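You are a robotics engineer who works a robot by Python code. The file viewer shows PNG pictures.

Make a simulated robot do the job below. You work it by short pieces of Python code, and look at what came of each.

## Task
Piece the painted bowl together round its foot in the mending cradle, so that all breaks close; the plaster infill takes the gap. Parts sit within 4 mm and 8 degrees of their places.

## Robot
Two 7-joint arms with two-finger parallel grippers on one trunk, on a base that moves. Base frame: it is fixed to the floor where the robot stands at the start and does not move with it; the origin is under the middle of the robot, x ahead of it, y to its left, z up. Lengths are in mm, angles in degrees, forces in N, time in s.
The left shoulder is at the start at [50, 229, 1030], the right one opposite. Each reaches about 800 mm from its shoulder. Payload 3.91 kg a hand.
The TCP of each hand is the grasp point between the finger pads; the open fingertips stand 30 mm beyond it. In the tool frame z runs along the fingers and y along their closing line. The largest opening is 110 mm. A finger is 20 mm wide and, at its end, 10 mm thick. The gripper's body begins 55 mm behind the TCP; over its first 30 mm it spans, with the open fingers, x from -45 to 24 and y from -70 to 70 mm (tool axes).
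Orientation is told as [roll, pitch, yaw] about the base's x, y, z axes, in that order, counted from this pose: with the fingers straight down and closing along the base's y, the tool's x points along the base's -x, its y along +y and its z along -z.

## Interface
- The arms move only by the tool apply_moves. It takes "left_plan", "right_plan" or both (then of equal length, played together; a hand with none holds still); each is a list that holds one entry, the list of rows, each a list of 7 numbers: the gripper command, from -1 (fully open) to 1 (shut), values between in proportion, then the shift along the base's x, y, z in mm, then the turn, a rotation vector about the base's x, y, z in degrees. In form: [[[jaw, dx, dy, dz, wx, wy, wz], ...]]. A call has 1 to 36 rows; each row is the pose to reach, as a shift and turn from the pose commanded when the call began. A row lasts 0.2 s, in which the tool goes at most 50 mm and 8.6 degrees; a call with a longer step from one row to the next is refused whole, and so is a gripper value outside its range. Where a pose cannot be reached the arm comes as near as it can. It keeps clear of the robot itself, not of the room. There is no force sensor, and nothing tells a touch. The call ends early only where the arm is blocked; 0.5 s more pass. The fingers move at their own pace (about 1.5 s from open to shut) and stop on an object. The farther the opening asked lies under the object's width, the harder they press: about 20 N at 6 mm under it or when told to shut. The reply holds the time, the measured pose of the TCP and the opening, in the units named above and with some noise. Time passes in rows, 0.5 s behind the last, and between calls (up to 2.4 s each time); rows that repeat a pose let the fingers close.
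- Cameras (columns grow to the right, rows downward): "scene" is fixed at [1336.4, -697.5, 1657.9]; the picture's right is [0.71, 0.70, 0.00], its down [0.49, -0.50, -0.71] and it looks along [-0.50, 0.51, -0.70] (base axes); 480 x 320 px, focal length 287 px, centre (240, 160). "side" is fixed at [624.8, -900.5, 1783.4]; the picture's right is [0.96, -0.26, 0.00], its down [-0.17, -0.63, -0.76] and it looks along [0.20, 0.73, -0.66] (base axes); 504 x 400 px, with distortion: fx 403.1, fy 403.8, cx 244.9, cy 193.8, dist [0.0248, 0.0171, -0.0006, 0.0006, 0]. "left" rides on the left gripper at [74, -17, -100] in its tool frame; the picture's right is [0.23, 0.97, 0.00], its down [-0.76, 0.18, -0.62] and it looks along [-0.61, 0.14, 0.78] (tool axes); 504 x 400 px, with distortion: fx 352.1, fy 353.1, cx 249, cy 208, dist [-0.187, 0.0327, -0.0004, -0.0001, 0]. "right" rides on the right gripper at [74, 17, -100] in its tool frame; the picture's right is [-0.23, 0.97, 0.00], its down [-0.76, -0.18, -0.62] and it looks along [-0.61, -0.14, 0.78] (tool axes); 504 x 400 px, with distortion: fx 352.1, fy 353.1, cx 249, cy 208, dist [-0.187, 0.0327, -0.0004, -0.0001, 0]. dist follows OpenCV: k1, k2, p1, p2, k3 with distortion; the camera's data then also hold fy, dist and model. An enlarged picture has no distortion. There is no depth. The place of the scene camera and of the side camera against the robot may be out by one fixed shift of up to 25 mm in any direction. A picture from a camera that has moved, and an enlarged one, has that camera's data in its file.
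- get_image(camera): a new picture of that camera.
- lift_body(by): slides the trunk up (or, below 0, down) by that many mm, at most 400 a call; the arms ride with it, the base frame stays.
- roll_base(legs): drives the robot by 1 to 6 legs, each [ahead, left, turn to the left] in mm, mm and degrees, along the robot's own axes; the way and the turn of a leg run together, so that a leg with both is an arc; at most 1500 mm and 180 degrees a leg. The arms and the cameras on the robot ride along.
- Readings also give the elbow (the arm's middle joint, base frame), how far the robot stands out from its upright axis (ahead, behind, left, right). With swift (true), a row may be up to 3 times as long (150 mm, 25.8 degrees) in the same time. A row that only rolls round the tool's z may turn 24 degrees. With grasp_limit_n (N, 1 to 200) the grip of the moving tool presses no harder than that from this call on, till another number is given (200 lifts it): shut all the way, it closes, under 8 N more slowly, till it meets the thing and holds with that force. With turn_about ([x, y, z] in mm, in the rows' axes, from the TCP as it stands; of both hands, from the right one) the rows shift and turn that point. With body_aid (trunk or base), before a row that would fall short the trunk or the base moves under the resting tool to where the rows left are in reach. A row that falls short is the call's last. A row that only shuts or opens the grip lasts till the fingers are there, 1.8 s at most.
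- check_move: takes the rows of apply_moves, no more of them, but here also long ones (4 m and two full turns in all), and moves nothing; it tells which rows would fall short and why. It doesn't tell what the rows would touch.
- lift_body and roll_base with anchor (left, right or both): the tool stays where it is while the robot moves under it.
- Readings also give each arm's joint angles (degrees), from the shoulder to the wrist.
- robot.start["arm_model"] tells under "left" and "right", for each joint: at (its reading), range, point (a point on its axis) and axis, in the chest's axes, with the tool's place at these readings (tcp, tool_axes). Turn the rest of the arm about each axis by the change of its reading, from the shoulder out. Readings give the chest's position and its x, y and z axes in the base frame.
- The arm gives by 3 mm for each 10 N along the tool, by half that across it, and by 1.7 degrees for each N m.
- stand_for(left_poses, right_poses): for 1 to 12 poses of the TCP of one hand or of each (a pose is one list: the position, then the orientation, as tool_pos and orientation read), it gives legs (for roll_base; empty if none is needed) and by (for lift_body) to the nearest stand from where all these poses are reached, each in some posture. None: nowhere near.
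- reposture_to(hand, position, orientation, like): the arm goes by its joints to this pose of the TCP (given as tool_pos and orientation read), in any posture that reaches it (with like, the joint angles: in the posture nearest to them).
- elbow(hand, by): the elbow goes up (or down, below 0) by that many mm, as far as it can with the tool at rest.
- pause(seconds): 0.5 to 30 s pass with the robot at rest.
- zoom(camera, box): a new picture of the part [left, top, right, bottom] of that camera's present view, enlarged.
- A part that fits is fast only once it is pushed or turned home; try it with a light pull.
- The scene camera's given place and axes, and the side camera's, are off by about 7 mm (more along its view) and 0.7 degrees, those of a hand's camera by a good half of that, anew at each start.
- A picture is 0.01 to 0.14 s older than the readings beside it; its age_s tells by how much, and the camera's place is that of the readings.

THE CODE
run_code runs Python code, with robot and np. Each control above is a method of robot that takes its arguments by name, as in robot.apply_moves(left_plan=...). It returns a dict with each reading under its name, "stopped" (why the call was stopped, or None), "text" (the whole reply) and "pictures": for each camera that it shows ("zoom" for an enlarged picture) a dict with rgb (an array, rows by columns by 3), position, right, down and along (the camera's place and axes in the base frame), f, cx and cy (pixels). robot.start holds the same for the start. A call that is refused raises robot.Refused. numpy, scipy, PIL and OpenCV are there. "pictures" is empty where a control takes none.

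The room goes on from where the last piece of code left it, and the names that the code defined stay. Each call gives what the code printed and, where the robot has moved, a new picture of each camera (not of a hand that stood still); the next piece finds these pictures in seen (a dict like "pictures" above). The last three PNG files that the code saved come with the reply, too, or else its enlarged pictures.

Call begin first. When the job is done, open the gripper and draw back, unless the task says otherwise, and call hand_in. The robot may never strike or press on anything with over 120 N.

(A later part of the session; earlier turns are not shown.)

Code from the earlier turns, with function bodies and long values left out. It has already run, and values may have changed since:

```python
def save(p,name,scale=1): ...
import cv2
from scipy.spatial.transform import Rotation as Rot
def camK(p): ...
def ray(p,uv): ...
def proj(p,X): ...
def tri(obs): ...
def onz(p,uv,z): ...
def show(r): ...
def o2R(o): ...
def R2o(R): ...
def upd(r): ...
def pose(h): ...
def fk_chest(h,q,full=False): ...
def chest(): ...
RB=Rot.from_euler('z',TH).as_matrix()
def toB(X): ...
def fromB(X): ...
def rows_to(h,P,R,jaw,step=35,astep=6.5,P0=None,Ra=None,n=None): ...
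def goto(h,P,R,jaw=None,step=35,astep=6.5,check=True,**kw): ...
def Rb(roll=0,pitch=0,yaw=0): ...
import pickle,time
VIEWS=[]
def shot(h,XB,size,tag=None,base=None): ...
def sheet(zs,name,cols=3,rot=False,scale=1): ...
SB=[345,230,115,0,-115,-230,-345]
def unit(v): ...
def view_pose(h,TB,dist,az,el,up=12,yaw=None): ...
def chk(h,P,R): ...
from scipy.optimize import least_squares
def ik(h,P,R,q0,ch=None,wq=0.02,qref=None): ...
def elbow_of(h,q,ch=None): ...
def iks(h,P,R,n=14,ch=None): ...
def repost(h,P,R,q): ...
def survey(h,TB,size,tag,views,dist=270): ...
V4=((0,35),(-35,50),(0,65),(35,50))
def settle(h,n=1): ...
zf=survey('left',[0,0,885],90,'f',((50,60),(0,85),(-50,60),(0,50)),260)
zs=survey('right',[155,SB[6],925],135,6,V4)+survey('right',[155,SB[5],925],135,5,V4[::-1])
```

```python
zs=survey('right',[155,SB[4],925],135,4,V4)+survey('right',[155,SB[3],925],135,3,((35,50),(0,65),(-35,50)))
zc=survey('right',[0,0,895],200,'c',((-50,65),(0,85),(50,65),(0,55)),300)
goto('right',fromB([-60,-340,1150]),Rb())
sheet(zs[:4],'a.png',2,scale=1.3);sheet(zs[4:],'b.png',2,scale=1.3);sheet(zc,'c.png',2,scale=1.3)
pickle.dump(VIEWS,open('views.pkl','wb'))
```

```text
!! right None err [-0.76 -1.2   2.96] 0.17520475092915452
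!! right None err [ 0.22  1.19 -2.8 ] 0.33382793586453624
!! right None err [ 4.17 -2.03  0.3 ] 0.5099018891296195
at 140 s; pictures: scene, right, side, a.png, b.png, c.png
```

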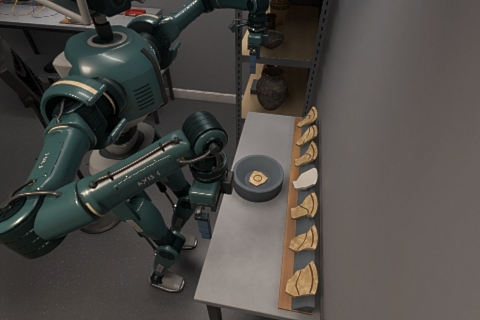

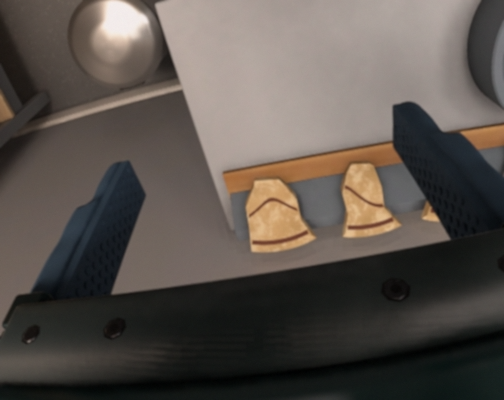

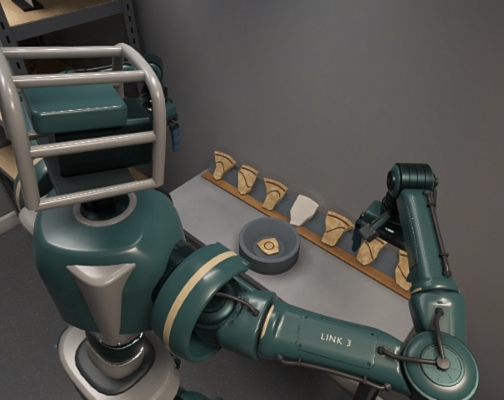

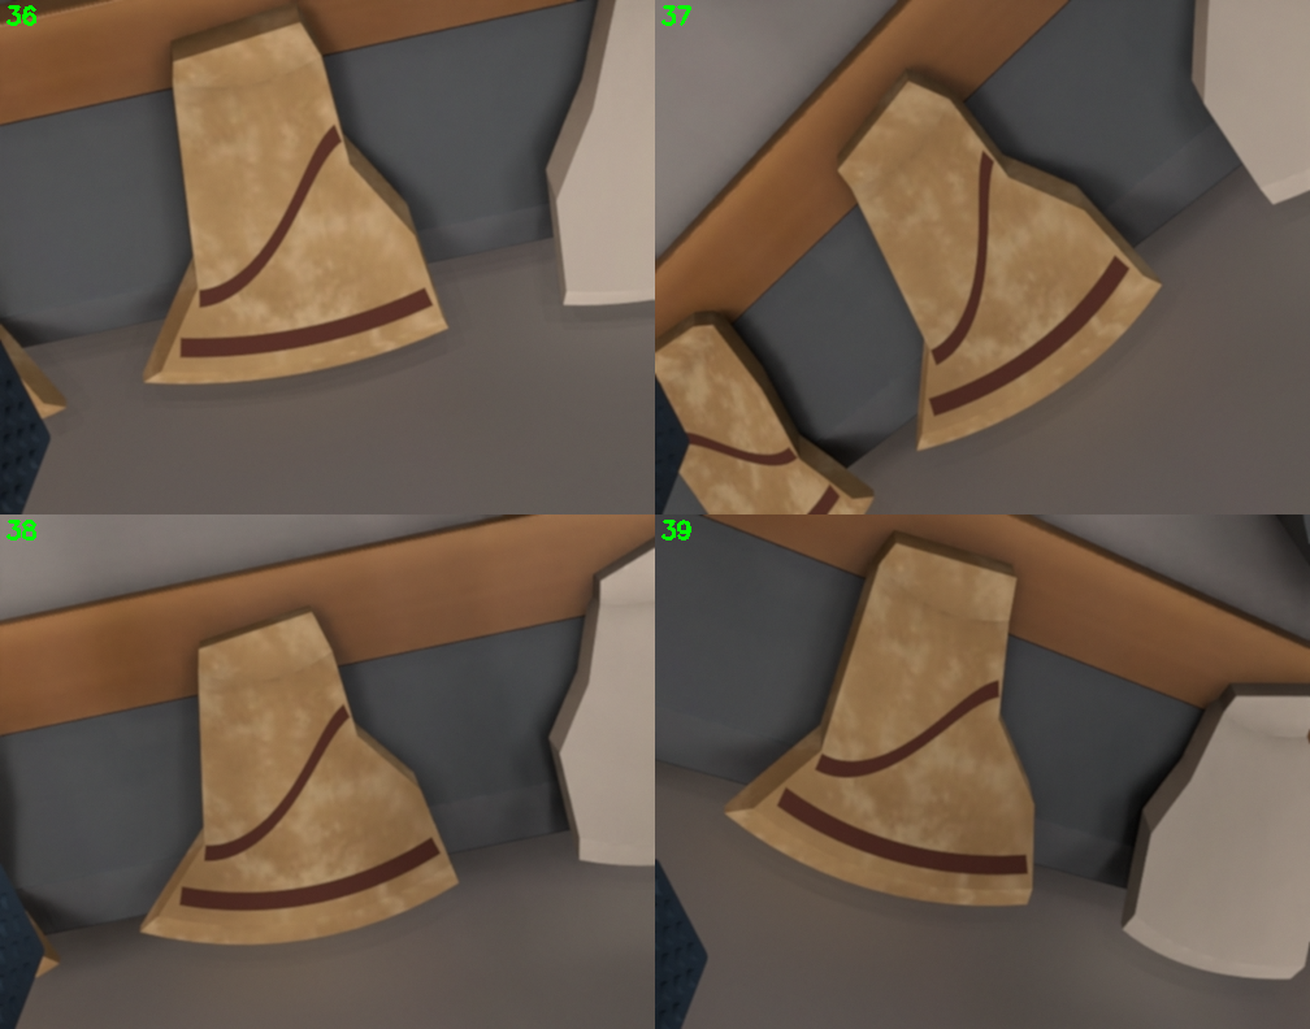

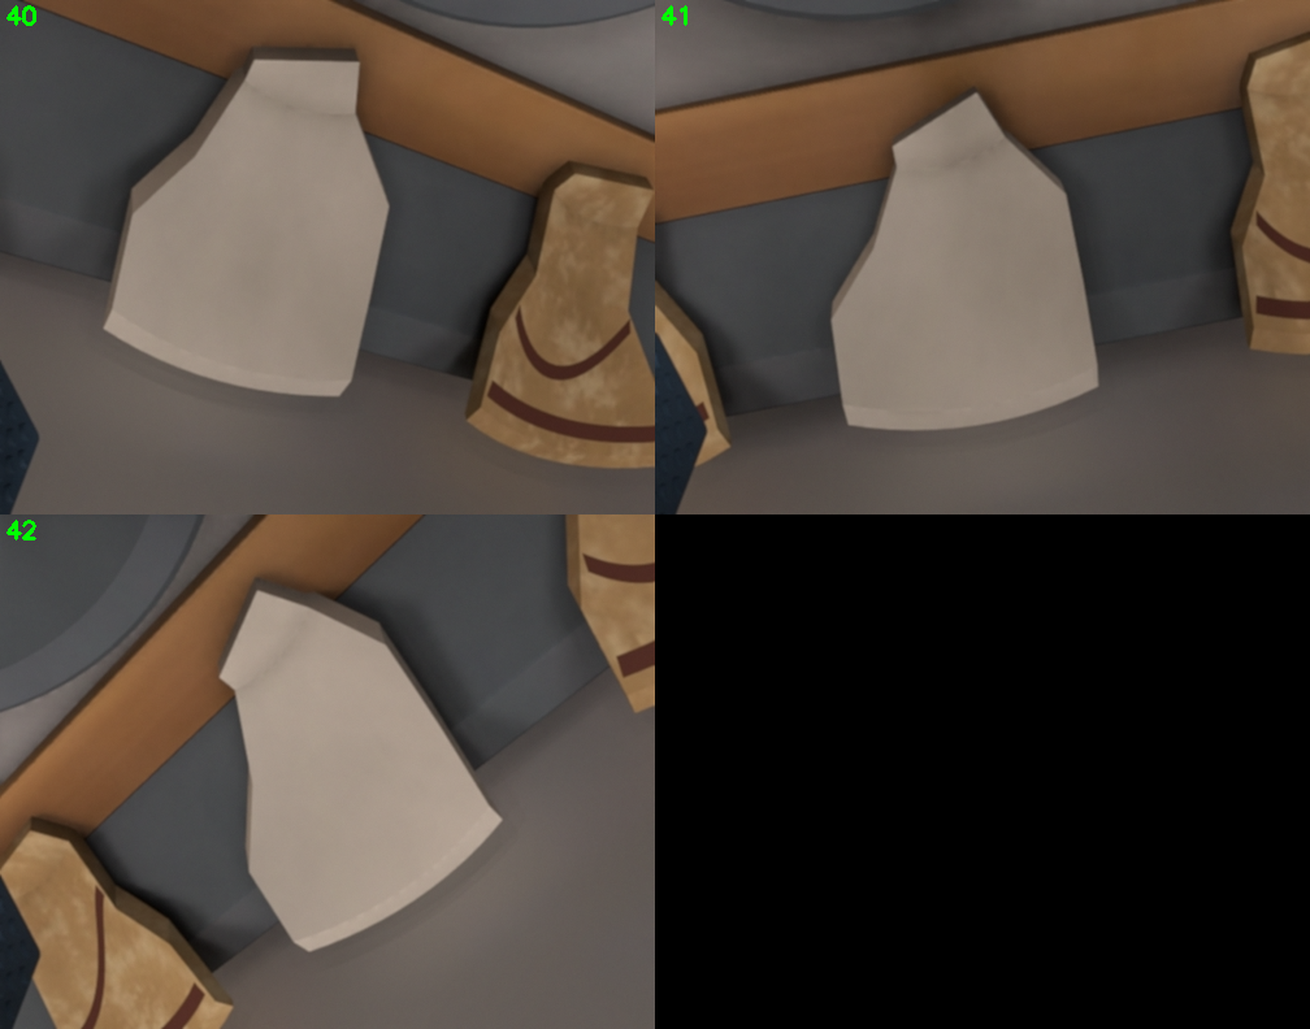

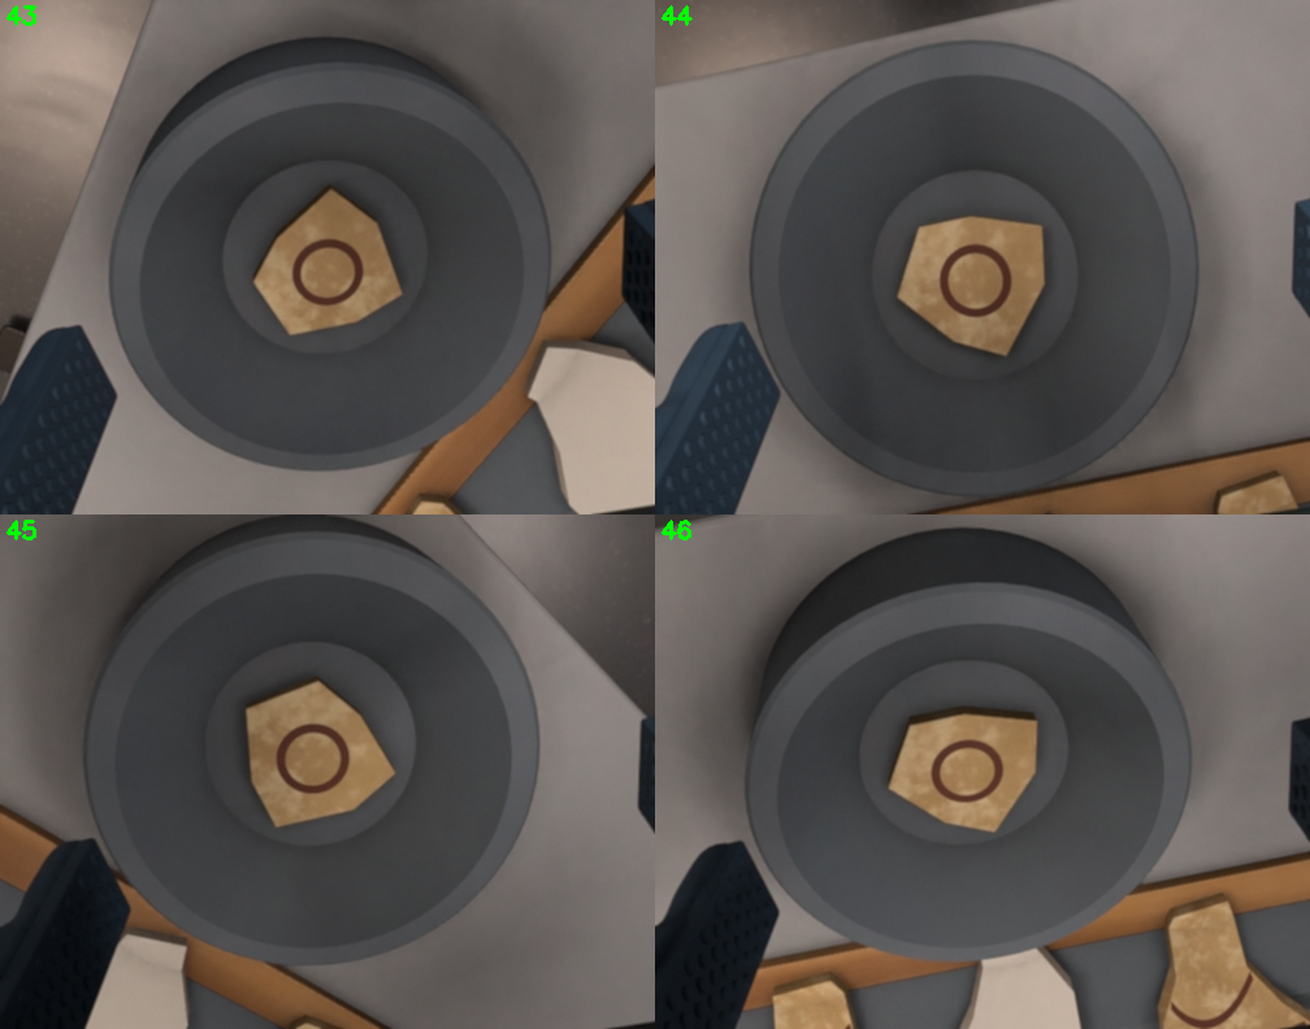

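```python
CELL={}
for ids in ([4,5,6,7],[8,9,10,11],[12,13,14,15],[16,17,18,19],[20,21,22,23],[24,25,26,27],[28,29,30,31],[32,33,34,35],[36,37,38,39],[40,41,42],[43,44,45,46]):
    for k,i in enumerate(ids): CELL[i]=(k%2,k//2)
def uvs(i,xy):
    H,W=VIEWS[i]['rgb'].shape[:2]
    return np.array([(xy[0]+.5)/1.3-.5-CELL[i][0]*W,(xy[1]+.5)/1.3-.5-CELL[i][1]*H])
AN={}
def an(piece,view,**pts):
    for k,xy in pts.items(): AN.setdefault((piece,k),{})[view]=uvs(view,xy)
an(0,4,tL=(334,65),tR=(404,97),cL=(299,96),cR=(416,124),kL1=(274,203),kR1=(403,227),iL=(148,330),oL=(129,332),oR=(470,405),iR=(456,395),bL0=(174,305),bL1=(165,321),bR0=(446,363),bR1=(447,381),uL=(335,46))
an(0,5,tL=(945,121),tR=(1018,113),cR=(1047,131),cL=(942,152),kL1=(952,253),kR1=(1071,224),oL=(872,428),oR=(1204,352),iR=(1180,351),bL0=(897,386),bL1=(894,404),bR0=(1157,323),bR1=(1166,339),uL=(948,107))
an(0,6,tL=(324,652),tR=(387,684),cL=(290,689),cR=(398,714),kL1=(268,770),kR1=(391,799),oL=(115,881),iL=(139,873),oR=(472,961),iR=(456,946),bL0=(164,855),bL1=(155,869),bR0=(444,915),bR1=(447,932))
an(0,7,cL=(972,623),tL=(1025,615),tR=(1058,676),kL1=(917,697),kR1=(1007,783),oL=(731,750),iL=(753,759),oR=(1004,968),bL0=(790,751),bL1=(776,764),bR0=(1001,921),bR1=(998,937),uL=(1025,602))
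an('f',24,v0=(179,65),v1=(365,76),v2=(425,188),v3=(447,338),v4=(327,372),v5=(146,336),v6=(131,221),u0=(187,48),u1=(367,58))
an('f',25,v0=(745,268),v1=(856,138),v2=(980,165),v3=(1121,254),v4=(1074,380),v5=(928,496),v6=(828,417))
an('f',27,v0=(747,739),v1=(846,633),v2=(976,662),v3=(1127,745),v4=(1078,842),v5=(941,919),v6=(842,857),u1=(853,608),u2=(980,636),u3=(1130,717))
an('f',26,v1=(146,771),v2=(237,704),v3=(399,653),v4=(467,766),v5=(458,930),v6=(337,945),v0=(182,912),u3=(403,635),u2=(243,686),u1=(152,752))
def tri_all(piece):
    o={}
    for (pc,k),d in AN.items():
        if pc==piece and len(d)>1:
            X,e=tri([(VIEWS[i],uv) for i,uv in d.items()]);o[k]=toB(X);print(pc,k,toB(X),np.round(e,1))
    return o
print(VIEWS[4]['rgb'].shape)
T0=tri_all(0);Tf=tri_all('f')
```

```text
(396, 504, 3)
0 tL [136.27 334.93 872.93] [1.3 1.4 0.9 0.1]
0 tR [142.16 355.91 872.75] [1.1 1.  0.5 0.4]
0 cL [149.37 326.8  871.58] [0.6 2.7 1.4 0.9]
0 cR [150.41 361.38 873.13] [0.7 0.8 0.5]
0 kL1 [166.67 325.28 896.61] [0.9 1.  1.1 1.1]
0 kR1 [168.46 363.9  895.67] [0.8 1.  0.7 0.3]
0 iL [189.88 296.2  934.05] [0.7 1.2 0.8]
0 oL [192.08 290.1  935.52] [0.1 0.9 1.  1.1]
0 oR [194.29 395.6  935.34] [0.5 0.8 0.6 0.3]
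0 iR [190.42 390.04 935.63] [0.9 0.8 0.3]
0 bL0 [184.76 302.24 928.19] [0.6 0.8 0.8 0.1]
0 bL1 [187.16 300.78 932.98] [0.8 0.9 0.9 0.1]
0 bR0 [186.08 384.98 927.75] [0.8 0.8 0.5 0.5]
0 bR1 [188.68 386.63 932.09] [0.5 0.6 0.5 0.3]
0 uL [136.12 334.15 865.79] [1.  0.7 0.6]
f v0 [  7.17 -42.8  880.3 ] [2.1 2.7 1.2 1.2]
f v1 [-19.4  -26.85 879.87] [2.2 2.8 1.1 1.1]
f v2 [-19.16  -4.45 879.68] [2.1 2.6 1.1 1.1]
f v3 [ -9.22  24.07 879.92] [2.1 2.6 0.9 1. ]
f v4 [ 14.84  20.7  880.17] [2.1 2.5 1.1 0.9]
f v5 [ 42.28  -1.65 880.48] [2.  2.4 1.2 0.8]
f v6 [ 31.11 -23.01 880.45] [2.2 2.6 1.3 1. ]
f u1 [-21.24 -26.98 874.82] [0.6 0.8 0.9]
f u2 [-19.23  -5.73 871.46] [0.5 0.5]
f u3 [ -9.41  23.31 871.52] [0.5 0.5]
at 140 s; pictures: none, as the robot has not moved
```

```python
zs=[]
P,R=view_pose('left',[200,470,700],520,0,60,up=5);print(toB(P),chk('left',P,R))
goto('left',P,R);settle('left')
p=robot.get_image(camera='left')['pictures']['left']
zs.append(shot('left',[225,600,50],500,'w',p));zs.append(shot('left',[205,410,880],150,'w',p))
P,R=view_pose('left',[200,400,880],300,-55,45,up=8);print(toB(P),chk('left',P,R))
goto('left',P,R);settle('left')
p=robot.get_image(camera='left')['pictures']['left']
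zs.append(shot('left',[190,390,890],170,'w',p))
sheet(zs,'a.png',2,scale=1.3)
for k,z in enumerate(zs): CELL[z['id']]=(k%2,k//2)
```

```text
[   9.22  473.32 1045.63] every row is in reach
!! left None err [ 3.24 -2.61 -1.93] 0.4199018910491135
[ 137.39  495.31 1013.9 ] every row is in reach
at 146 s; pictures: scene, left, side, a.png
```

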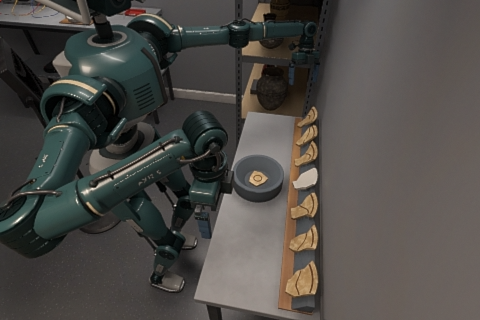

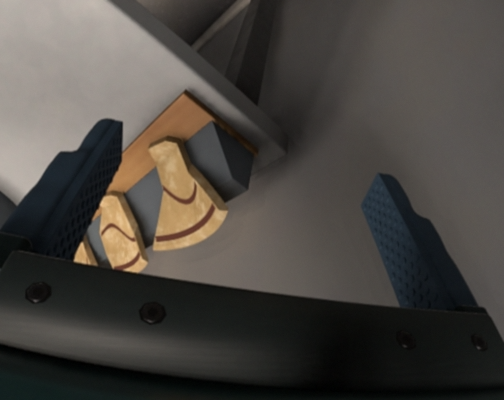

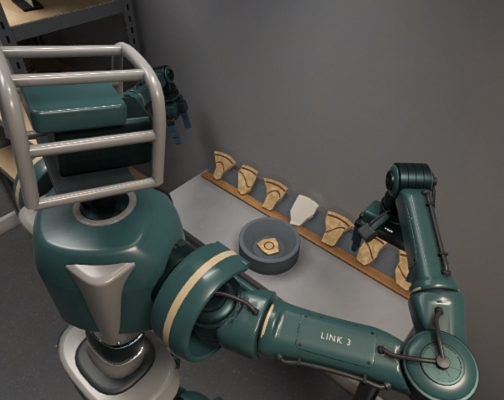

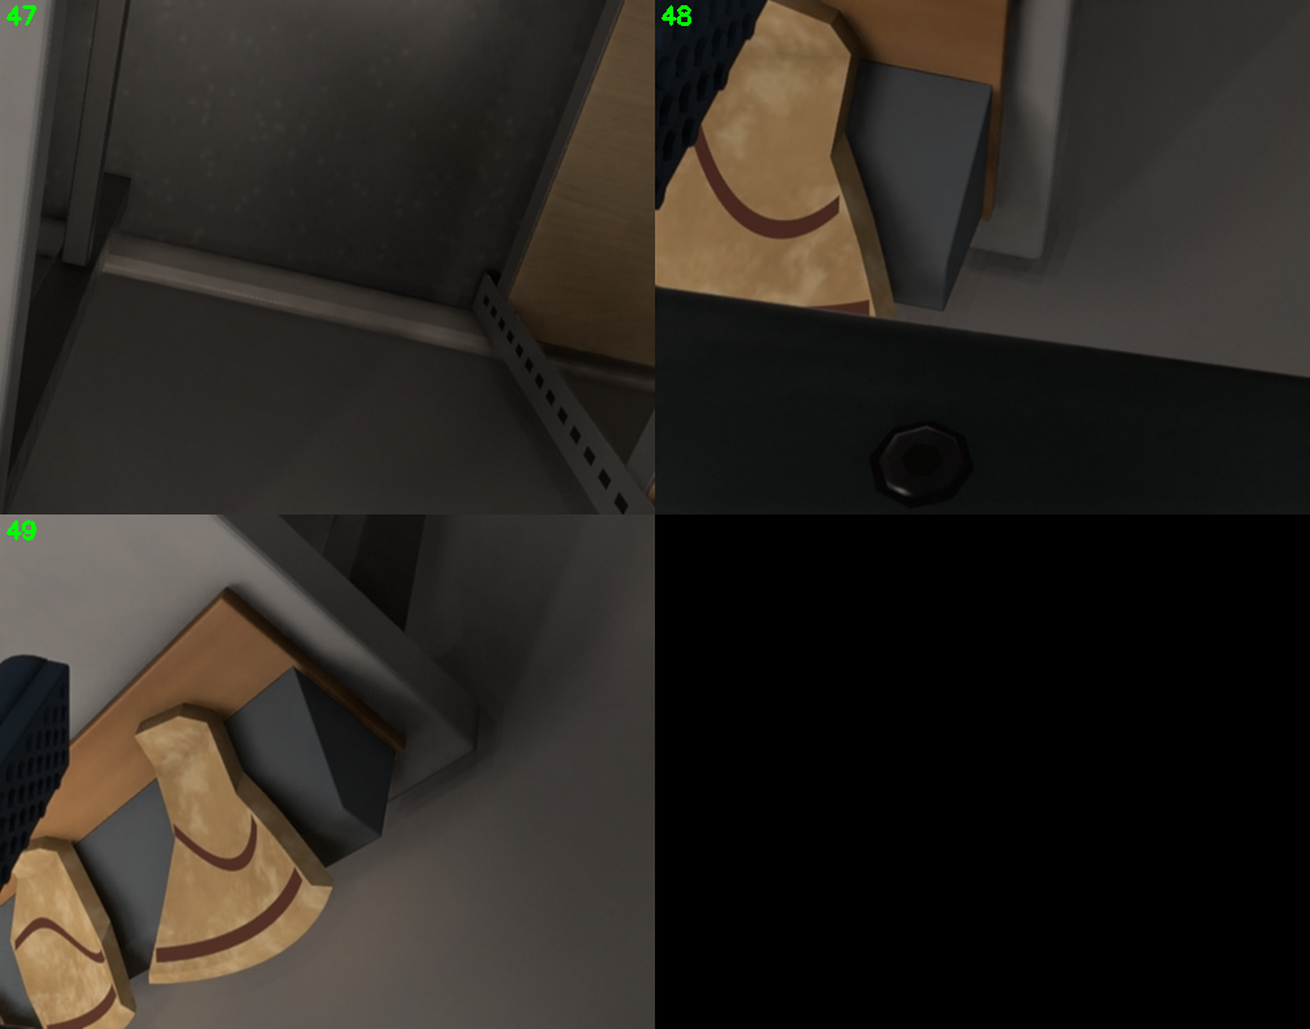

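```python
goto('left',fromB([-60,340,1150]),Rb())
z=VIEWS[47]
print('cam',toB(z['position']))
b=toB(onz(z,[uvs(47,(125,232)),uvs(47,(470,308))],0));print('skirt bottom',b)
def ona(p,uv,a):
    c,v=ray(p,uv);c=toB(c);v=v@RB;return c+v*((a-c[0])/v[:,0])[:,None]
tf=ona(z,[uvs(47,(112,256)),uvs(47,(490,337))],b[:,0].mean());print('top front',tf)
print('top back',toB(onz(z,[uvs(47,(105,272)),uvs(47,(495,357))],tf[:,2].mean())))
an('r',48,tb=(1042,258),wf=(992,86),wb=(943,310),pb=(992,219))
an('r',49,tb=(475,748),wf=(293,666),wb=(381,835),wt=(342,805),pb=(404,748),pf=(222,597))
an('r',5,tb=(1292,252),wf=(1179,95),wb=(1226,316),pb=(1229,232))
an('r',4,wf=(536,147),wb=(480,349),wt=(493,322),pf=(583,64))
an('r',6,wf=(506,752),pf=(544,655))
Tr=tri_all('r')
```

```text
cam [ -60.31  465.34 1149.7 ]
skirt bottom [[229.74 399.13   0.  ]
 [231.81 780.96   0.  ]]
top front [[230.77 395.77  95.44]
 [230.77 783.97  96.67]]
top back [[247.38 391.42  96.06]
 [249.41 796.49  96.06]]
r tb [230.38 416.91 856.68] [2.7 0.5 2.3]
r wf [158.15 399.21 864.72] [2.1 1.  1.2 0.7 0.6]
r wb [207.58 399.32 906.73] [1.8 0.7 1.6 0.6]
r pb [209.4  401.36 864.68] [2.7 0.2 2.6]
r wt [189.73 399.09 906.92] [0.1 0.1]
r pf [125.88 401.54 864.18] [0.6 1.  0.6]
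at 148 s; pictures: scene, left, side
```

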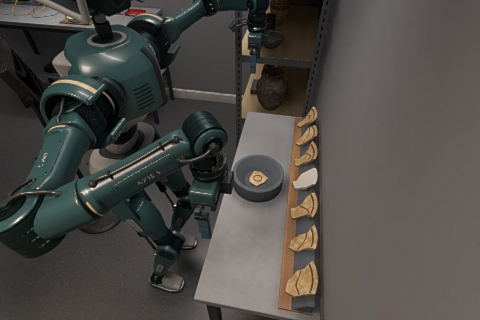

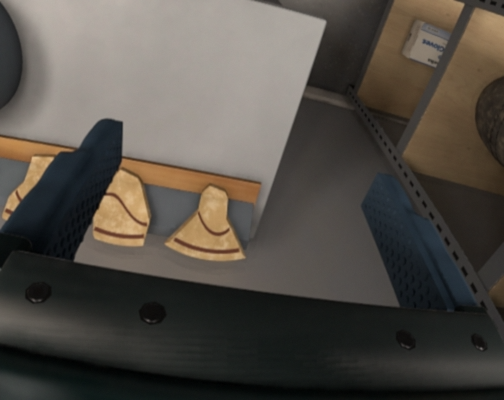

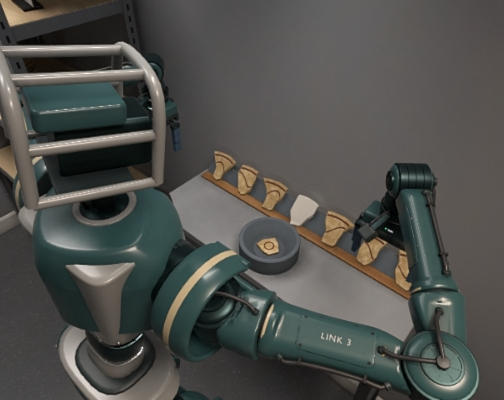

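```python
an(1,9,tL=(957,129),tR=(1021,172),kL1=(861,218),kL2=(837,305),oL=(837,414),kR1=(1080,348),oR=(1049,453),bL0=(843,362),bL1=(837,376),bR0=(1056,401),bR1=(1057,418))
an(1,11,tL=(970,572),tR=(1043,614),kL1=(873,677),kL2=(849,775),oL=(853,880),kR1=(1089,826),oR=(1054,919),bL0=(858,835),bL1=(851,852),bR0=(1062,876),bR1=(1062,894))
an(1,8,bL0=(157,263),bL1=(146,276),bR0=(325,386),bR1=(319,403),oL=(126,306),oR=(296,424),tL=(364,80),tR=(394,152),kR1=(365,350),kL1=(238,117))
an(1,10,bL0=(274,901),bL1=(273,919),bR0=(467,848),bR1=(474,864),oL=(291,948),oR=(484,899),tL=(270,635),tR=(349,634),kL1=(233,772),kL2=(247,855),kR1=(466,790))
an(2,12,tL=(281,57),tR=(394,68),kL1=(244,181),kL2=(190,242),oL=(159,343),kR1=(383,212),kR2=(406,296),iR=(449,386),oR=(471,393),bL0=(178,305),bL1=(170,320),bR0=(430,351),bR1=(431,369))
an(2,13,tL=(900,139),tR=(983,92),kL1=(914,254),kL2=(885,340),oL=(896,432),kR1=(1039,221),kR2=(1092,279),iR=(1161,337),oR=(1188,339),bL0=(894,386),bL1=(893,404),bR0=(1129,318),bR1=(1137,334))
an(2,14,tL=(270,649),tR=(371,656),kL1=(233,755),kL2=(174,805),oL=(136,905),kR1=(364,789),kR2=(392,858),iR=(439,934),oR=(466,947),bL0=(160,859),bL1=(152,874),bR0=(419,907),bR1=(423,924))
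an(2,15,tL=(987,586),tR=(1070,651),kL1=(906,672),kL2=(829,702),oL=(748,787),kR1=(998,768),kR2=(992,857),oR=(1013,961),bL0=(793,756),bL1=(779,768),bR0=(996,909),bR1=(992,926))
an(3,16,tL=(329,77),tR=(421,122),cR=(400,164),kR1=(395,260),iR=(295,402),oR=(279,411),oL=(88,259),iL=(103,251),kL2=(162,165),kL1=(240,135))
an(3,17,tL=(929,140),tR=(1027,126),cL=(926,162),cR=(1035,174),kR1=(1068,250),oR=(1027,440),iR=(1032,421),oL=(781,378),iL=(785,359),kL2=(808,274),kL1=(876,221))
an(3,18,tL=(259,660),tR=(326,599),cL=(268,679),kL1=(252,752),kL2=(211,850),iL=(224,932),oL=(234,946),oR=(458,903),iR=(447,891),kR1=(417,699))
an(3,19,kR1=(1080,718),kL1=(878,688),kL2=(813,753),oL=(797,853),oR=(1029,906))
an(3,40,tL=(252,59),tR=(359,62),cR=(356,113),kR1=(389,206),iR=(351,380),oR=(339,396),oL=(103,328),iL=(114,311),kL2=(132,212),kL1=(194,156))
an(3,41,tL=(892,146),tR=(975,91),cL=(895,167),kL1=(874,245),kL2=(831,320),iL=(843,405),oL=(848,424),oR=(1098,386),kR1=(1064,194))
an(3,42,tL=(219,677),tR=(257,590),cL=(235,690),kL1=(251,783),kL2=(249,872),iL=(294,941),oL=(309,951),oR=(502,819),kR1=(385,644))
an(4,36,tL=(173,61),tR=(300,23),kL1=(198,294),oL=(143,382),iL=(161,374),kR1=(349,163),kR2=(409,228),oR=(448,327),bL0=(181,338),bL1=(181,357),bR0=(424,288),bR1=(432,304))
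an(4,37,tL=(838,169),tR=(909,81),kL1=(930,352),oL=(918,450),kR1=(1005,175),kR2=(1078,204),oR=(1161,283),bL0=(929,399),bL1=(935,416),bR0=(1119,255),bR1=(1129,266))
an(4,38,tL=(199,648),tR=(311,612),kL1=(203,848),oL=(140,931),iL=(164,916),kR1=(356,735),kR2=(414,779),oR=(458,882),bL0=(183,887),bL1=(180,904),bR0=(433,838),bR1=(440,852))
an(4,39,tL=(895,545),tR=(1016,577),kL1=(820,755),oL=(725,812),iL=(757,807),kR1=(1001,720),kR2=(1034,803),oR=(1028,904),bL0=(786,788),bL1=(777,804),bR0=(1025,855),bR1=(1027,873))
an(5,32,tL=(272,31),tR=(342,77),kL1=(181,134),kL2=(166,233),oL=(104,323),kR1=(347,190),kR2=(323,280),oR=(359,382),bL0=(146,283),bL1=(139,300),bR0=(336,333),bR1=(338,351))
an(5,33,tL=(879,124),tR=(961,120),kL1=(841,245),kL2=(860,327),oL=(839,428),kR1=(1010,214),kR2=(1018,291),oR=(1098,369),iR=(1074,358),bL0=(858,378),bL1=(857,395),bR0=(1052,336),bR1=(1059,350))
an(5,34,tL=(202,662),tR=(266,616),kL1=(231,795),kL2=(282,862),oL=(305,954),kR1=(347,686),kR2=(392,768),oR=(496,805),iR=(471,807),bL0=(298,909),bL1=(304,925),bR0=(443,797),bR1=(453,808))
an(5,35,tL=(852,560),tR=(944,553),kL1=(823,708),kL2=(850,800),oL=(835,896),kR1=(997,677),kR2=(1007,765),oR=(1083,842),iR=(1064,837),bL0=(852,852),bL1=(852,870),bR0=(1041,811),bR1=(1048,827))
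an(6,28,tL=(159,48),tR=(275,37),kL1=(132,184),oL=(179,380),kR1=(360,135),kR2=(385,235),oR=(453,313),iR=(435,310),bL0=(178,335),bL1=(178,353),bR0=(414,281),bR1=(421,297))
an(6,29,tL=(821,166),tR=(901,107),kL1=(846,287),oL=(950,439),kR1=(997,146),kR2=(1054,220),oR=(1154,268),iR=(1129,268),bL0=(926,399),bL1=(934,414),bR0=(1102,254),bR1=(1112,265))
an(6,30,tL=(184,634),tR=(287,628),kL1=(146,748),oL=(174,937),kR1=(366,705),kR2=(386,777),oR=(461,860),bL0=(176,884),bL1=(174,902),bR0=(418,827),bR1=(425,841))
an(6,31,tL=(890,523),tR=(984,579),kL1=(803,616),oL=(750,833),kR1=(1021,702),kR2=(1008,790),oR=(1036,891),bL0=(777,784),bL1=(769,801),bR0=(1017,843),bR1=(1019,862))
an('f',20,v0=(231,245),v1=(276,197),v2=(328,208),v3=(390,244),v4=(369,292),v5=(312,327),v6=(269,297))
an('f',22,v0=(228,787),v1=(274,731),v2=(327,742),v3=(386,779),v4=(366,833),v5=(305,882),v6=(263,850))
an('f',21,v1=(906,265),v2=(947,232),v3=(1013,211),v4=(1041,260),v5=(1037,334),v6=(985,341),v0=(919,326))
an('f',23,v0=(923,692),v1=(1000,696),v2=(1025,744),v3=(1034,810),v4=(983,826),v5=(906,811),v6=(901,762))
an('f',44,v1=(919,227),v2=(971,216),v3=(1042,226),v4=(1044,285),v5=(1006,356),v6=(954,341),v0=(897,297))
an('f',43,v3=(331,188),v4=(376,221),v5=(402,294),v6=(356,322),v0=(290,335),v1=(254,281),v2=(277,238))
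an('f',45,v0=(246,709),v1=(318,681),v2=(360,714),v3=(395,773),v4=(353,810),v5=(276,827),v6=(252,781))
an('f',46,v1=(909,724),v2=(964,713),v3=(1037,720),v4=(1035,773),v5=(995,832),v6=(943,822),v0=(888,788))
for h in('left','right'):
    o=np.array([(z['position']-z['tcp'][0])@z['tcp'][1] for z in VIEWS[4:] if z['cam']==h]);print(h,o.mean(0),o.std(0))
from scipy.sparse import lil_matrix
def rv(w): return Rot.from_rotvec(np.radians(w)).as_matrix()
def camB(z,he=np.zeros(6),dv=np.zeros(6)):
    """camera (R rows=right,down,along; c) in bench frame; he and dv are corrections in camera axes"""
    R=np.array([z['right'],z['down'],z['along']]);U,_,Vt=np.linalg.svd(R);R=U@Vt@RB;c=toB(z['position'])
    d=he+dv
    return rv(d[3:]).T@R,c+d[:3]@R
def pj(z,cam,X):
    Y=(np.atleast_2d(X)-cam[1])@cam[0].T
    return Y[:,:2]/Y[:,2:]*z['f']+[z['cx'],z['cy']]
keys=[k for k,d in AN.items() if len(d)>1];vids=sorted({i for k in keys for i in AN[k]})
X0=np.array([toB(tri([(VIEWS[i],uv) for i,uv in AN[k].items()])[0]) for k in keys])
obs={i:[(n,AN[k][i]) for n,k in enumerate(keys) if i in AN[k]] for i in vids}
def unp(x): return {'left':x[:6],'right':x[6:12]},x[12:12+6*len(vids)].reshape(-1,6),x[12+6*len(vids):].reshape(-1,3)
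def res(x):
    he,dv,X=unp(x);o=[]
    for j,i in enumerate(vids):
        z=VIEWS[i];ix=[n for n,_ in obs[i]];uv=np.array([u for _,u in obs[i]])
        o.append(((pj(z,camB(z,he[z['cam']],dv[j]),X[ix])-uv)/0.8).ravel())
    o.append(x[:12]/np.tile([3,3,3,.4,.4,.4],2));o.append((dv/[.5,.5,.5,.08,.08,.08]).ravel())
    return np.concatenate(o)
x0=np.r_[np.zeros(12+6*len(vids)),X0.ravel()];m=len(res(x0));J=lil_matrix((m,len(x0)));row=0
for j,i in enumerate(vids):
    for n,_ in obs[i]:
        J[row:row+2,:12]=1;J[row:row+2,12+6*j:18+6*j]=1;J[row:row+2,12+6*len(vids)+3*n:15+6*len(vids)+3*n]=1;row+=2
for k in range(12+6*len(vids)): J[row+k,k]=1
t=time.time();s=least_squares(res,x0,jac_sparsity=J,loss='soft_l1',f_scale=2,x_scale='jac',max_nfev=60);print(time.time()-t,s.cost,np.sqrt(np.mean(s.fun[:row]**2))*.8)
HE,DVa,XX=unp(s.x);print(HE,DVa.std(0));DV={i:DVa[j] for j,i in enumerate(vids)}
PT={k:XX[n] for n,k in enumerate(keys)}
for pc in [0,1,2,3,4,5,6,'f','r']: print(pc,{k[1]:tuple(float(x) for x in np.round(v,1)) for k,v in PT.items() if k[0]==pc})
```

```text
left [  74.19  -16.42 -100.82] [0.93 0.7  0.8 ]
right [  74.38   16.95 -100.37] [0.89 1.21 1.03]
13.618074893951416 412.01301015293575 0.9297570908785006
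{'left': array([-2.12, -2.49, -3.23,  0.33,  0.37,  0.42]), 'right': array([-2.93,  3.69,  2.22,  0.31, -0.14,  0.11])} [0.36 0.26 0.2  0.04 0.05 0.02]
0 {'tL': (133.7, 334.2, 866.7), 'tR': (139.8, 355.6, 866.6), 'cL': (147.4, 325.7, 866.1), 'cR': (148.5, 361.1, 866.7), 'kL1': (165.2, 324.1, 890.0), 'kR1': (166.8, 363.6, 889.9), 'iL': (187.7, 293.9, 929.8), 'oL': (190.9, 288.0, 930.1), 'oR': (193.6, 395.6, 930.3), 'iR': (190.2, 389.8, 930.1), 'bL0': (183.4, 300.4, 922.7), 'bL1': (185.9, 298.9, 927.6), 'bR0': (185.1, 384.8, 922.6), 'bR1': (187.8, 386.4, 927.0), 'uL': (134.0, 333.7, 859.1)}
1 {'tL': (132.6, 213.5, 865.7), 'tR': (141.6, 236.1, 866.0), 'kL1': (157.7, 190.4, 887.7), 'kL2': (177.2, 188.9, 909.4), 'oL': (201.6, 195.3, 930.5), 'kR1': (174.5, 262.9, 911.2), 'oR': (200.1, 260.0, 930.5), 'bL0': (188.6, 194.6, 922.0), 'bL1': (190.9, 193.8, 927.0), 'bR0': (187.1, 259.0, 922.2), 'bR1': (190.1, 260.2, 926.6)}
2 {'tL': (136.0, 89.0, 866.2), 'tR': (131.5, 120.3, 866.3), 'kL1': (161.5, 84.5, 890.3), 'kL2': (173.8, 71.0, 907.7), 'oL': (196.5, 66.5, 930.4), 'kR1': (164.7, 126.2, 889.1), 'kR2': (176.8, 138.8, 908.3), 'iR': (186.3, 156.4, 929.7), 'oR': (188.5, 163.9, 930.2), 'bL0': (184.3, 71.0, 922.8), 'bL1': (187.5, 69.6, 926.8), 'bR0': (182.9, 148.7, 922.0), 'bR1': (185.5, 150.3, 926.6)}
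3 {'tL': (138.8, -25.1, 864.8), 'tR': (128.0, 3.7, 865.6), 'cR': (141.7, 9.3, 867.6), 'kR1': (155.4, 23.7, 889.0), 'iR': (191.1, 21.5, 931.0), 'oR': (199.1, 21.7, 929.3), 'oL': (194.8, -52.5, 929.5), 'iL': (187.4, -51.6, 930.5), 'kL2': (170.4, -51.5, 909.1), 'kL1': (160.0, -36.2, 887.6), 'cL': (145.6, -25.4, 865.0)}
4 {'tL': (131.5, -148.9, 866.3), 'tR': (127.8, -113.0, 866.8), 'kL1': (173.9, -158.3, 912.5), 'oL': (186.7, -180.2, 930.3), 'iL': (182.3, -173.0, 931.3), 'kR1': (158.4, -107.1, 890.8), 'kR2': (168.9, -93.6, 909.5), 'oR': (192.2, -87.6, 930.6), 'bL0': (179.6, -166.0, 922.8), 'bL1': (182.6, -167.5, 927.0), 'bR0': (181.6, -92.4, 922.0), 'bR1': (183.8, -91.3, 926.6)}
5 {'tL': (130.4, -255.5, 864.3), 'tR': (134.7, -230.9, 864.8), 'kL1': (155.9, -274.0, 889.4), 'kL2': (174.3, -272.7, 909.3), 'oL': (193.9, -284.4, 929.1), 'kR1': (156.3, -222.7, 890.4), 'kR2': (173.3, -225.2, 910.2), 'oR': (192.6, -207.0, 929.4), 'bL0': (183.3, -275.9, 921.7), 'bL1': (186.2, -277.0, 925.9), 'bR0': (183.8, -217.9, 921.3), 'bR1': (186.0, -216.9, 925.9), 'iR': (188.3, -212.8, 928.4)}
6 {'tL': (127.0, -382.1, 865.5), 'tR': (132.0, -351.0, 865.5), 'kL1': (150.1, -399.6, 888.3), 'oL': (192.0, -401.6, 929.5), 'kR1': (151.6, -332.9, 888.3), 'kR2': (167.7, -331.8, 910.3), 'oR': (187.0, -316.3, 929.7), 'iR': (182.2, -321.4, 929.7), 'bL0': (179.3, -397.8, 922.0), 'bL1': (182.9, -399.0, 925.6), 'bR0': (178.3, -325.9, 921.3), 'bR1': (180.6, -324.9, 925.9)}
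f {'v0': (4.9, -44.8, 873.6), 'v1': (-22.4, -28.3, 873.5), 'v2': (-22.2, -5.3, 873.3), 'v3': (-11.8, 24.0, 873.6), 'v4': (13.1, 20.4, 873.6), 'v5': (41.2, -2.7, 873.5), 'v6': (29.6, -24.6, 873.6), 'u1': (-22.4, -28.5, 865.9), 'u2': (-21.7, -5.6, 865.2), 'u3': (-11.5, 24.1, 865.3)}
r {'tb': (231.4, 416.8, 848.9), 'wf': (156.3, 399.3, 858.7), 'wb': (207.1, 398.8, 901.2), 'pb': (209.7, 400.9, 857.2), 'wt': (188.9, 398.9, 901.4), 'pf': (123.4, 402.0, 858.0)}
at 148 s; pictures: none, as the robot has not moved
```

```python
def cam_of(i):
    z=VIEWS[i];return camB(z,HE[z['cam']],DV.get(i,np.zeros(6)))
def bp(i,uv,zz):
    z=VIEWS[i];R,c=cam_of(i);uv=np.atleast_2d(uv)
    v=np.c_[(uv-[z['cx'],z['cy']])/z['f'],np.ones(len(uv))]@R
    return c+v*((zz-c[2])/v[:,2])[:,None]
def circ(P):
    A=np.c_[2*P[:,:2],np.ones(len(P))];s=np.linalg.lstsq(A,(P[:,:2]**2).sum(1),rcond=None)[0]
    return s[:2],np.sqrt(s[2]+s[:2]@s[:2])
# rim mid points (outer edge) in the steep views
mids={0:(6,[(200,937),(290,966),(380,972)]),1:(9,[(890,438),(950,451),(1010,454)]),2:(14,[(220,947),(300,964),(390,962)]),3:(17,[(850,413),(920,434),(980,441)]),4:(38,[(220,944),(300,937),(390,912)]),5:(33,[(900,430),(970,421),(1040,398)]),6:(30,[(250,937),(330,922),(400,896)])}
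for pc,(i,l) in mids.items():
    zz=(PT[pc,'oL'][2]+PT[pc,'oR'][2])/2
    P=np.r_[bp(i,[uvs(i,x) for x in l],zz),[PT[pc,'oL'],PT[pc,'oR']]];print(pc,circ(P))
ring=bp(25,[uvs(25,x) for x in [(845,307),(1014,307),(930,222),(930,392)]],873.5);print('ring',circ(ring))
fl=bp(25,[uvs(25,x) for x in [(691,292),(1173,292),(932,48)]],865.5);print('cradle floor',circ(fl))
for i,l in((22,[(110,793),(497,793),(304,600),(300,988)]),(20,[(112,262),(493,285),(290,119),(315,435)])):
  for zz in(900,905,910):print(i,zz,circ(bp(i,[uvs(i,x) for x in l],zz)))
def polar(P,c): d=np.array(P)[...,:2]-c;return np.hypot(d[...,0],d[...,1]),np.degrees(np.arctan2(d[...,1],d[...,0]))
print([np.round(polar(PT['f','v%d'%k],circ(ring)[0]),1) for k in range(7)])
```

```text
0 (array([112.04, 343.39]), np.float64(96.56225932371876))
1 (array([122.74, 225.41]), np.float64(84.49745900395665))
2 (array([112.8 , 108.09]), np.float64(93.70208728127916))
3 (array([111.14, -10.25]), np.float64(93.66541232398276))
4 (array([  94.05, -128.91]), np.float64(106.19232141816924))
5 (array([ 101.92, -247.4 ]), np.float64(99.18688616142781))
6 (array([  92.36, -364.57]), np.float64(106.28633294980031))
ring (array([ 5.31, -9.29]), np.float64(15.966128331587994))
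cradle floor (array([ 5.22, -9.34]), np.float64(46.90047887073228))
22 900 (array([ 5.01, -9.32]), np.float64(79.76061257846646))
22 905 (array([ 4.44, -9.2 ]), np.float64(78.4217221354403))
22 910 (array([ 3.87, -9.09]), np.float64(77.08283169241726))
20 900 (array([10.38, -9.21]), np.float64(80.058392792746))
20 905 (array([ 6.53, -9.07]), np.float64(78.40599849596032))
20 910 (array([ 2.68, -8.93]), np.float64(76.75360419917457))
[array([ 35.5, -90.7]), array([  33.6, -145.6]), array([ 27.8, 171.6]), array([ 37.5, 117.2]), array([30.7, 75.4]), array([36.5, 10.5]), array([ 28.7, -32.3])]
at 148 s; pictures: none, as the robot has not moved
```

```python
C0={pc:np.array([104.5+0.0125*(343.5-118*pc+10),343.5-118*pc]) for pc in range(7)}
for pc in range(7):
    for sd_ in 'LR':
        print(pc,sd_,' '.join('%s:(%.1f,%.1f)'%((k,)+polar(PT[pc,k],C0[pc])) for k in ['t'+sd_,'c'+sd_,'k'+sd_+'1','k'+sd_+'2','b'+sd_+'0','b'+sd_+'1','i'+sd_,'o'+sd_] if (pc,k) in PT))
```

```text
0 L tL:(26.5,-20.5) cL:(42.4,-24.8) kL1:(59.5,-19.1) bL0:(86.1,-30.0) bL1:(89.0,-30.1) iL:(93.1,-32.2) oL:(99.0,-34.1)
0 R tR:(33.2,21.5) cR:(43.3,24.0) kR1:(61.3,19.1) bR0:(86.6,28.5) bR1:(89.8,28.6) iR:(93.5,29.7) oR:(99.4,31.6)
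1 L tL:(27.9,-25.4) kL1:(61.3,-35.0) kL2:(78.7,-27.7) bL0:(86.9,-20.8) bL1:(89.2,-20.8) oL:(98.8,-17.8)
1 R tR:(35.7,17.2) kR1:(76.8,29.2) bR0:(86.4,22.8) bR1:(89.6,22.8) oR:(98.8,20.4)
2 L tL:(35.3,-31.6) kL1:(60.1,-22.5) kL2:(77.0,-28.3) bL0:(86.4,-25.0) bL1:(89.9,-24.9) oL:(99.4,-24.3)
2 R tR:(28.6,26.7) kR1:(61.7,17.7) kR2:(77.4,23.9) bR0:(87.3,28.2) bR1:(90.3,28.3) iR:(94.1,31.3) oR:(100.0,34.3)
3 L tL:(37.3,-23.0) cL:(43.7,-19.9) kL1:(61.2,-24.8) kL2:(77.6,-31.9) iL:(92.5,-26.4) oL:(99.6,-25.0)
3 R tR:(27.5,31.2) cR:(42.1,28.0) kR1:(61.3,33.9) iR:(92.3,20.3) oR:(100.0,18.8)
4 L tL:(35.0,-35.6) kL1:(76.8,-22.8) bL0:(85.3,-26.1) bL1:(88.6,-26.1) iL:(90.9,-29.3) oL:(98.4,-31.7)
4 R tR:(29.2,31.9) kR1:(59.4,21.1) kR2:(74.6,27.9) bR0:(86.5,24.7) bR1:(88.9,24.7) oR:(98.1,24.6)
5 L tL:(30.2,-17.3) kL1:(60.9,-26.8) kL2:(77.3,-19.8) bL0:(86.8,-19.8) bL1:(90.0,-19.8) oL:(99.8,-22.3)
5 R tR:(36.6,25.2) kR1:(59.6,23.5) kR2:(74.9,16.6) bR0:(87.1,19.2) bR1:(89.5,19.3) iR:(93.1,21.2) oR:(99.2,23.4)
6 L tL:(32.1,-33.1) kL1:(61.1,-35.0) bL0:(85.9,-22.8) bL1:(89.8,-22.6) oL:(99.1,-22.0)
6 R tR:(34.6,23.0) kR1:(60.4,31.6) kR2:(75.2,25.8) bR0:(87.3,26.2) bR1:(89.7,26.2) iR:(92.8,27.7) oR:(99.4,29.0)
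at 148 s; pictures: none, as the robot has not moved
```

```python
ORDER=[4,5,3,0,6,2,1]; FV=['v5','v4','v3','v2','v1','v0','v6']   # break j is the L side of ORDER[j]
CC=np.array([5.25,-9.3,865.5])
PSI0={4:44.8,5:92.4,3:140.3,0:192.5,6:247,2:301,1:353.2}
def Rz(a): return rv([0,0,a])
# global model: prof=[t,ri,ro,k,H,zb0,zb1,gap], BR[j,5,2] polar (r,theta) in cradle orientation
prof=np.array([8,43,47,1.25,64.5,56.5,61.,0.4])
rel={0:[10.5,None,None,23.3,14.2],}
BR=np.zeros((7,5,2))
th={0:[10.5,12.5,18.5,22.3,13.5],1:[75.4,72,65.7,72.6,69.8],2:[117.2,120.4,115.6,108.7,115.6],3:[171.6,168,173.8,165.5,158.8],4:[214.4,216.5,211.8,219,224.6],5:[269.3,273.5,278.6,272.8,276.4],6:[327.7,324,318.5,325.2,335.3]}
for j in range(7):
    BR[j,:,0]=[polar(PT['f',FV[j]],CC[:2])[0],43,60.5,77,99.3];BR[j,:,1]=th[j]
def p2c(rt): return np.stack([rt[...,0]*np.cos(np.radians(rt[...,1])),rt[...,0]*np.sin(np.radians(rt[...,1]))],-1)
def zin(r,pf): return np.minimum(pf[0]+np.maximum(r-pf[1],0)*pf[3],pf[4])
def zout(r,pf): return np.minimum(np.maximum(r-pf[2],0)*pf[3],pf[4])
def radii(pf): return pf[1]+(pf[4]-pf[0])/pf[3],pf[2]+pf[4]/pf[3]
def outline(pc,pf,BRx):
    j=ORDER.index(pc);Ro=radii(pf)[1];o=[]
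    for s,jj in((1,j),(-1,(j+1)%7)):
        b=BRx[jj].copy();b[4,0]=Ro;P=p2c(b)
        d=np.diff(P,axis=0);d/=np.linalg.norm(d,axis=1,keepdims=True);n=np.c_[-d[:,1],d[:,0]]*s
        nn=np.r_[n[:1],(n[1:]+n[:-1])/(1+(n[1:]*n[:-1]).sum(1))[:,None],n[-1:]]
        o.append(P+nn*pf[7]/2)
    L,Rr=o;e=unit(Rr[0]-L[0]);n=np.array([e[1],-e[0]]);L[0]+=n*pf[7]/2;Rr[0]+=n*pf[7]/2
    return L,Rr
def edges(pc,pf,BRx,ns=7):
    """list of (name, Nx3 polyline) in bowl frame"""
    E=[];u=np.linspace(.1,.9,ns)[:,None]
    if pc=='f':
        P=p2c(BRx[:,0]);P=P*(1-pf[7]/2/BRx[:,0,:1])
        for j in range(7):
            xy=P[j]*(1-u)+P[(j+1)%7]*u
            E.append(('fi',np.c_[xy,np.full(ns,pf[0])]));E.append(('fo',np.c_[xy,np.zeros(ns)]))
        return E
    L,Rr=outline(pc,pf,BRx);Ri,Ro=radii(pf)
    for nm,P in(('L',L),('R',Rr)):
        for k in range(4):
            uu=u*(0.75 if k==3 else 1)
            xy=P[k]*(1-uu)+P[k+1]*uu;r=np.linalg.norm(xy,axis=1);E.append(('i'+nm,np.c_[xy,zin(r,pf)]))
            xy=P[k]*(1-u)+P[k+1]*u;r=np.linalg.norm(xy,axis=1);E.append(('o'+nm,np.c_[xy,zout(r,pf)]))
    xy=L[0]*(1-u)+Rr[0]*u;E.append(('ti',np.c_[xy,np.full(ns,pf[0])]));E.append(('to',np.c_[xy,np.zeros(ns)]))
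    def ang(P,r):
        q=P[3]+np.linspace(0,1.1,30)[:,None]*(P[4]-P[3]);return np.interp(r,np.linalg.norm(q,axis=1),np.unwrap(np.arctan2(q[:,1],q[:,0])))
    def arc(r,z,m):
        a0=ang(L,r);a1=a0+(ang(Rr,r)-a0)%(2*np.pi);a=np.linspace(a0+m,a1-m,3*ns);return np.c_[r*np.cos(a),r*np.sin(a),np.full(len(a),z)]
    E.append(('ro',arc(Ro,pf[4],.03)));E.append(('ri',arc(Ri,pf[4],.03)))
    if pc!=3:
        for nm,z in(('b0',pf[5]),('b1',pf[6])): E.append((nm,arc(pf[1]+(z-pf[0])/pf[3]-0.2,z+.15,.06)))
    return E
POSE={pc:(Rz(-PSI0[pc]),np.r_[C0[pc],858.2]) for pc in range(7)};POSE['f']=(np.eye(3),CC.copy())
def overlay(i,items,scale=2,cam=None):
    z=VIEWS[i];im=cv2.resize(np.ascontiguousarray(z['rgb']),None,fx=scale,fy=scale,interpolation=cv2.INTER_CUBIC);cam=cam or cam_of(i)
    for pc,(R,t) in items.items():
        for nm,P in edges(pc,prof,BR):
            col=(0,255,0) if nm[0] in 'ib' or nm in('ti','fi','ro','ri') else (0,160,255)
            for uv in pj(z,cam,P@R.T+t): cv2.circle(im,tuple(int(x) for x in np.round(((uv+.5)*scale-.5)*16)),20,col,-1,cv2.LINE_AA,4)
    return im
sheet([overlay(i,{VIEWS[i]['tag']:POSE[VIEWS[i]['tag']]},1.3) for i in(6,9,14,17,38,33)],'a.png',3)
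sheet([overlay(i,{VIEWS[i]['tag']:POSE[VIEWS[i]['tag']]},1.3) for i in(30,25,4,12,36,28)],'b.png',3)
```

```text
at 148 s; pictures: a.png, b.png
```

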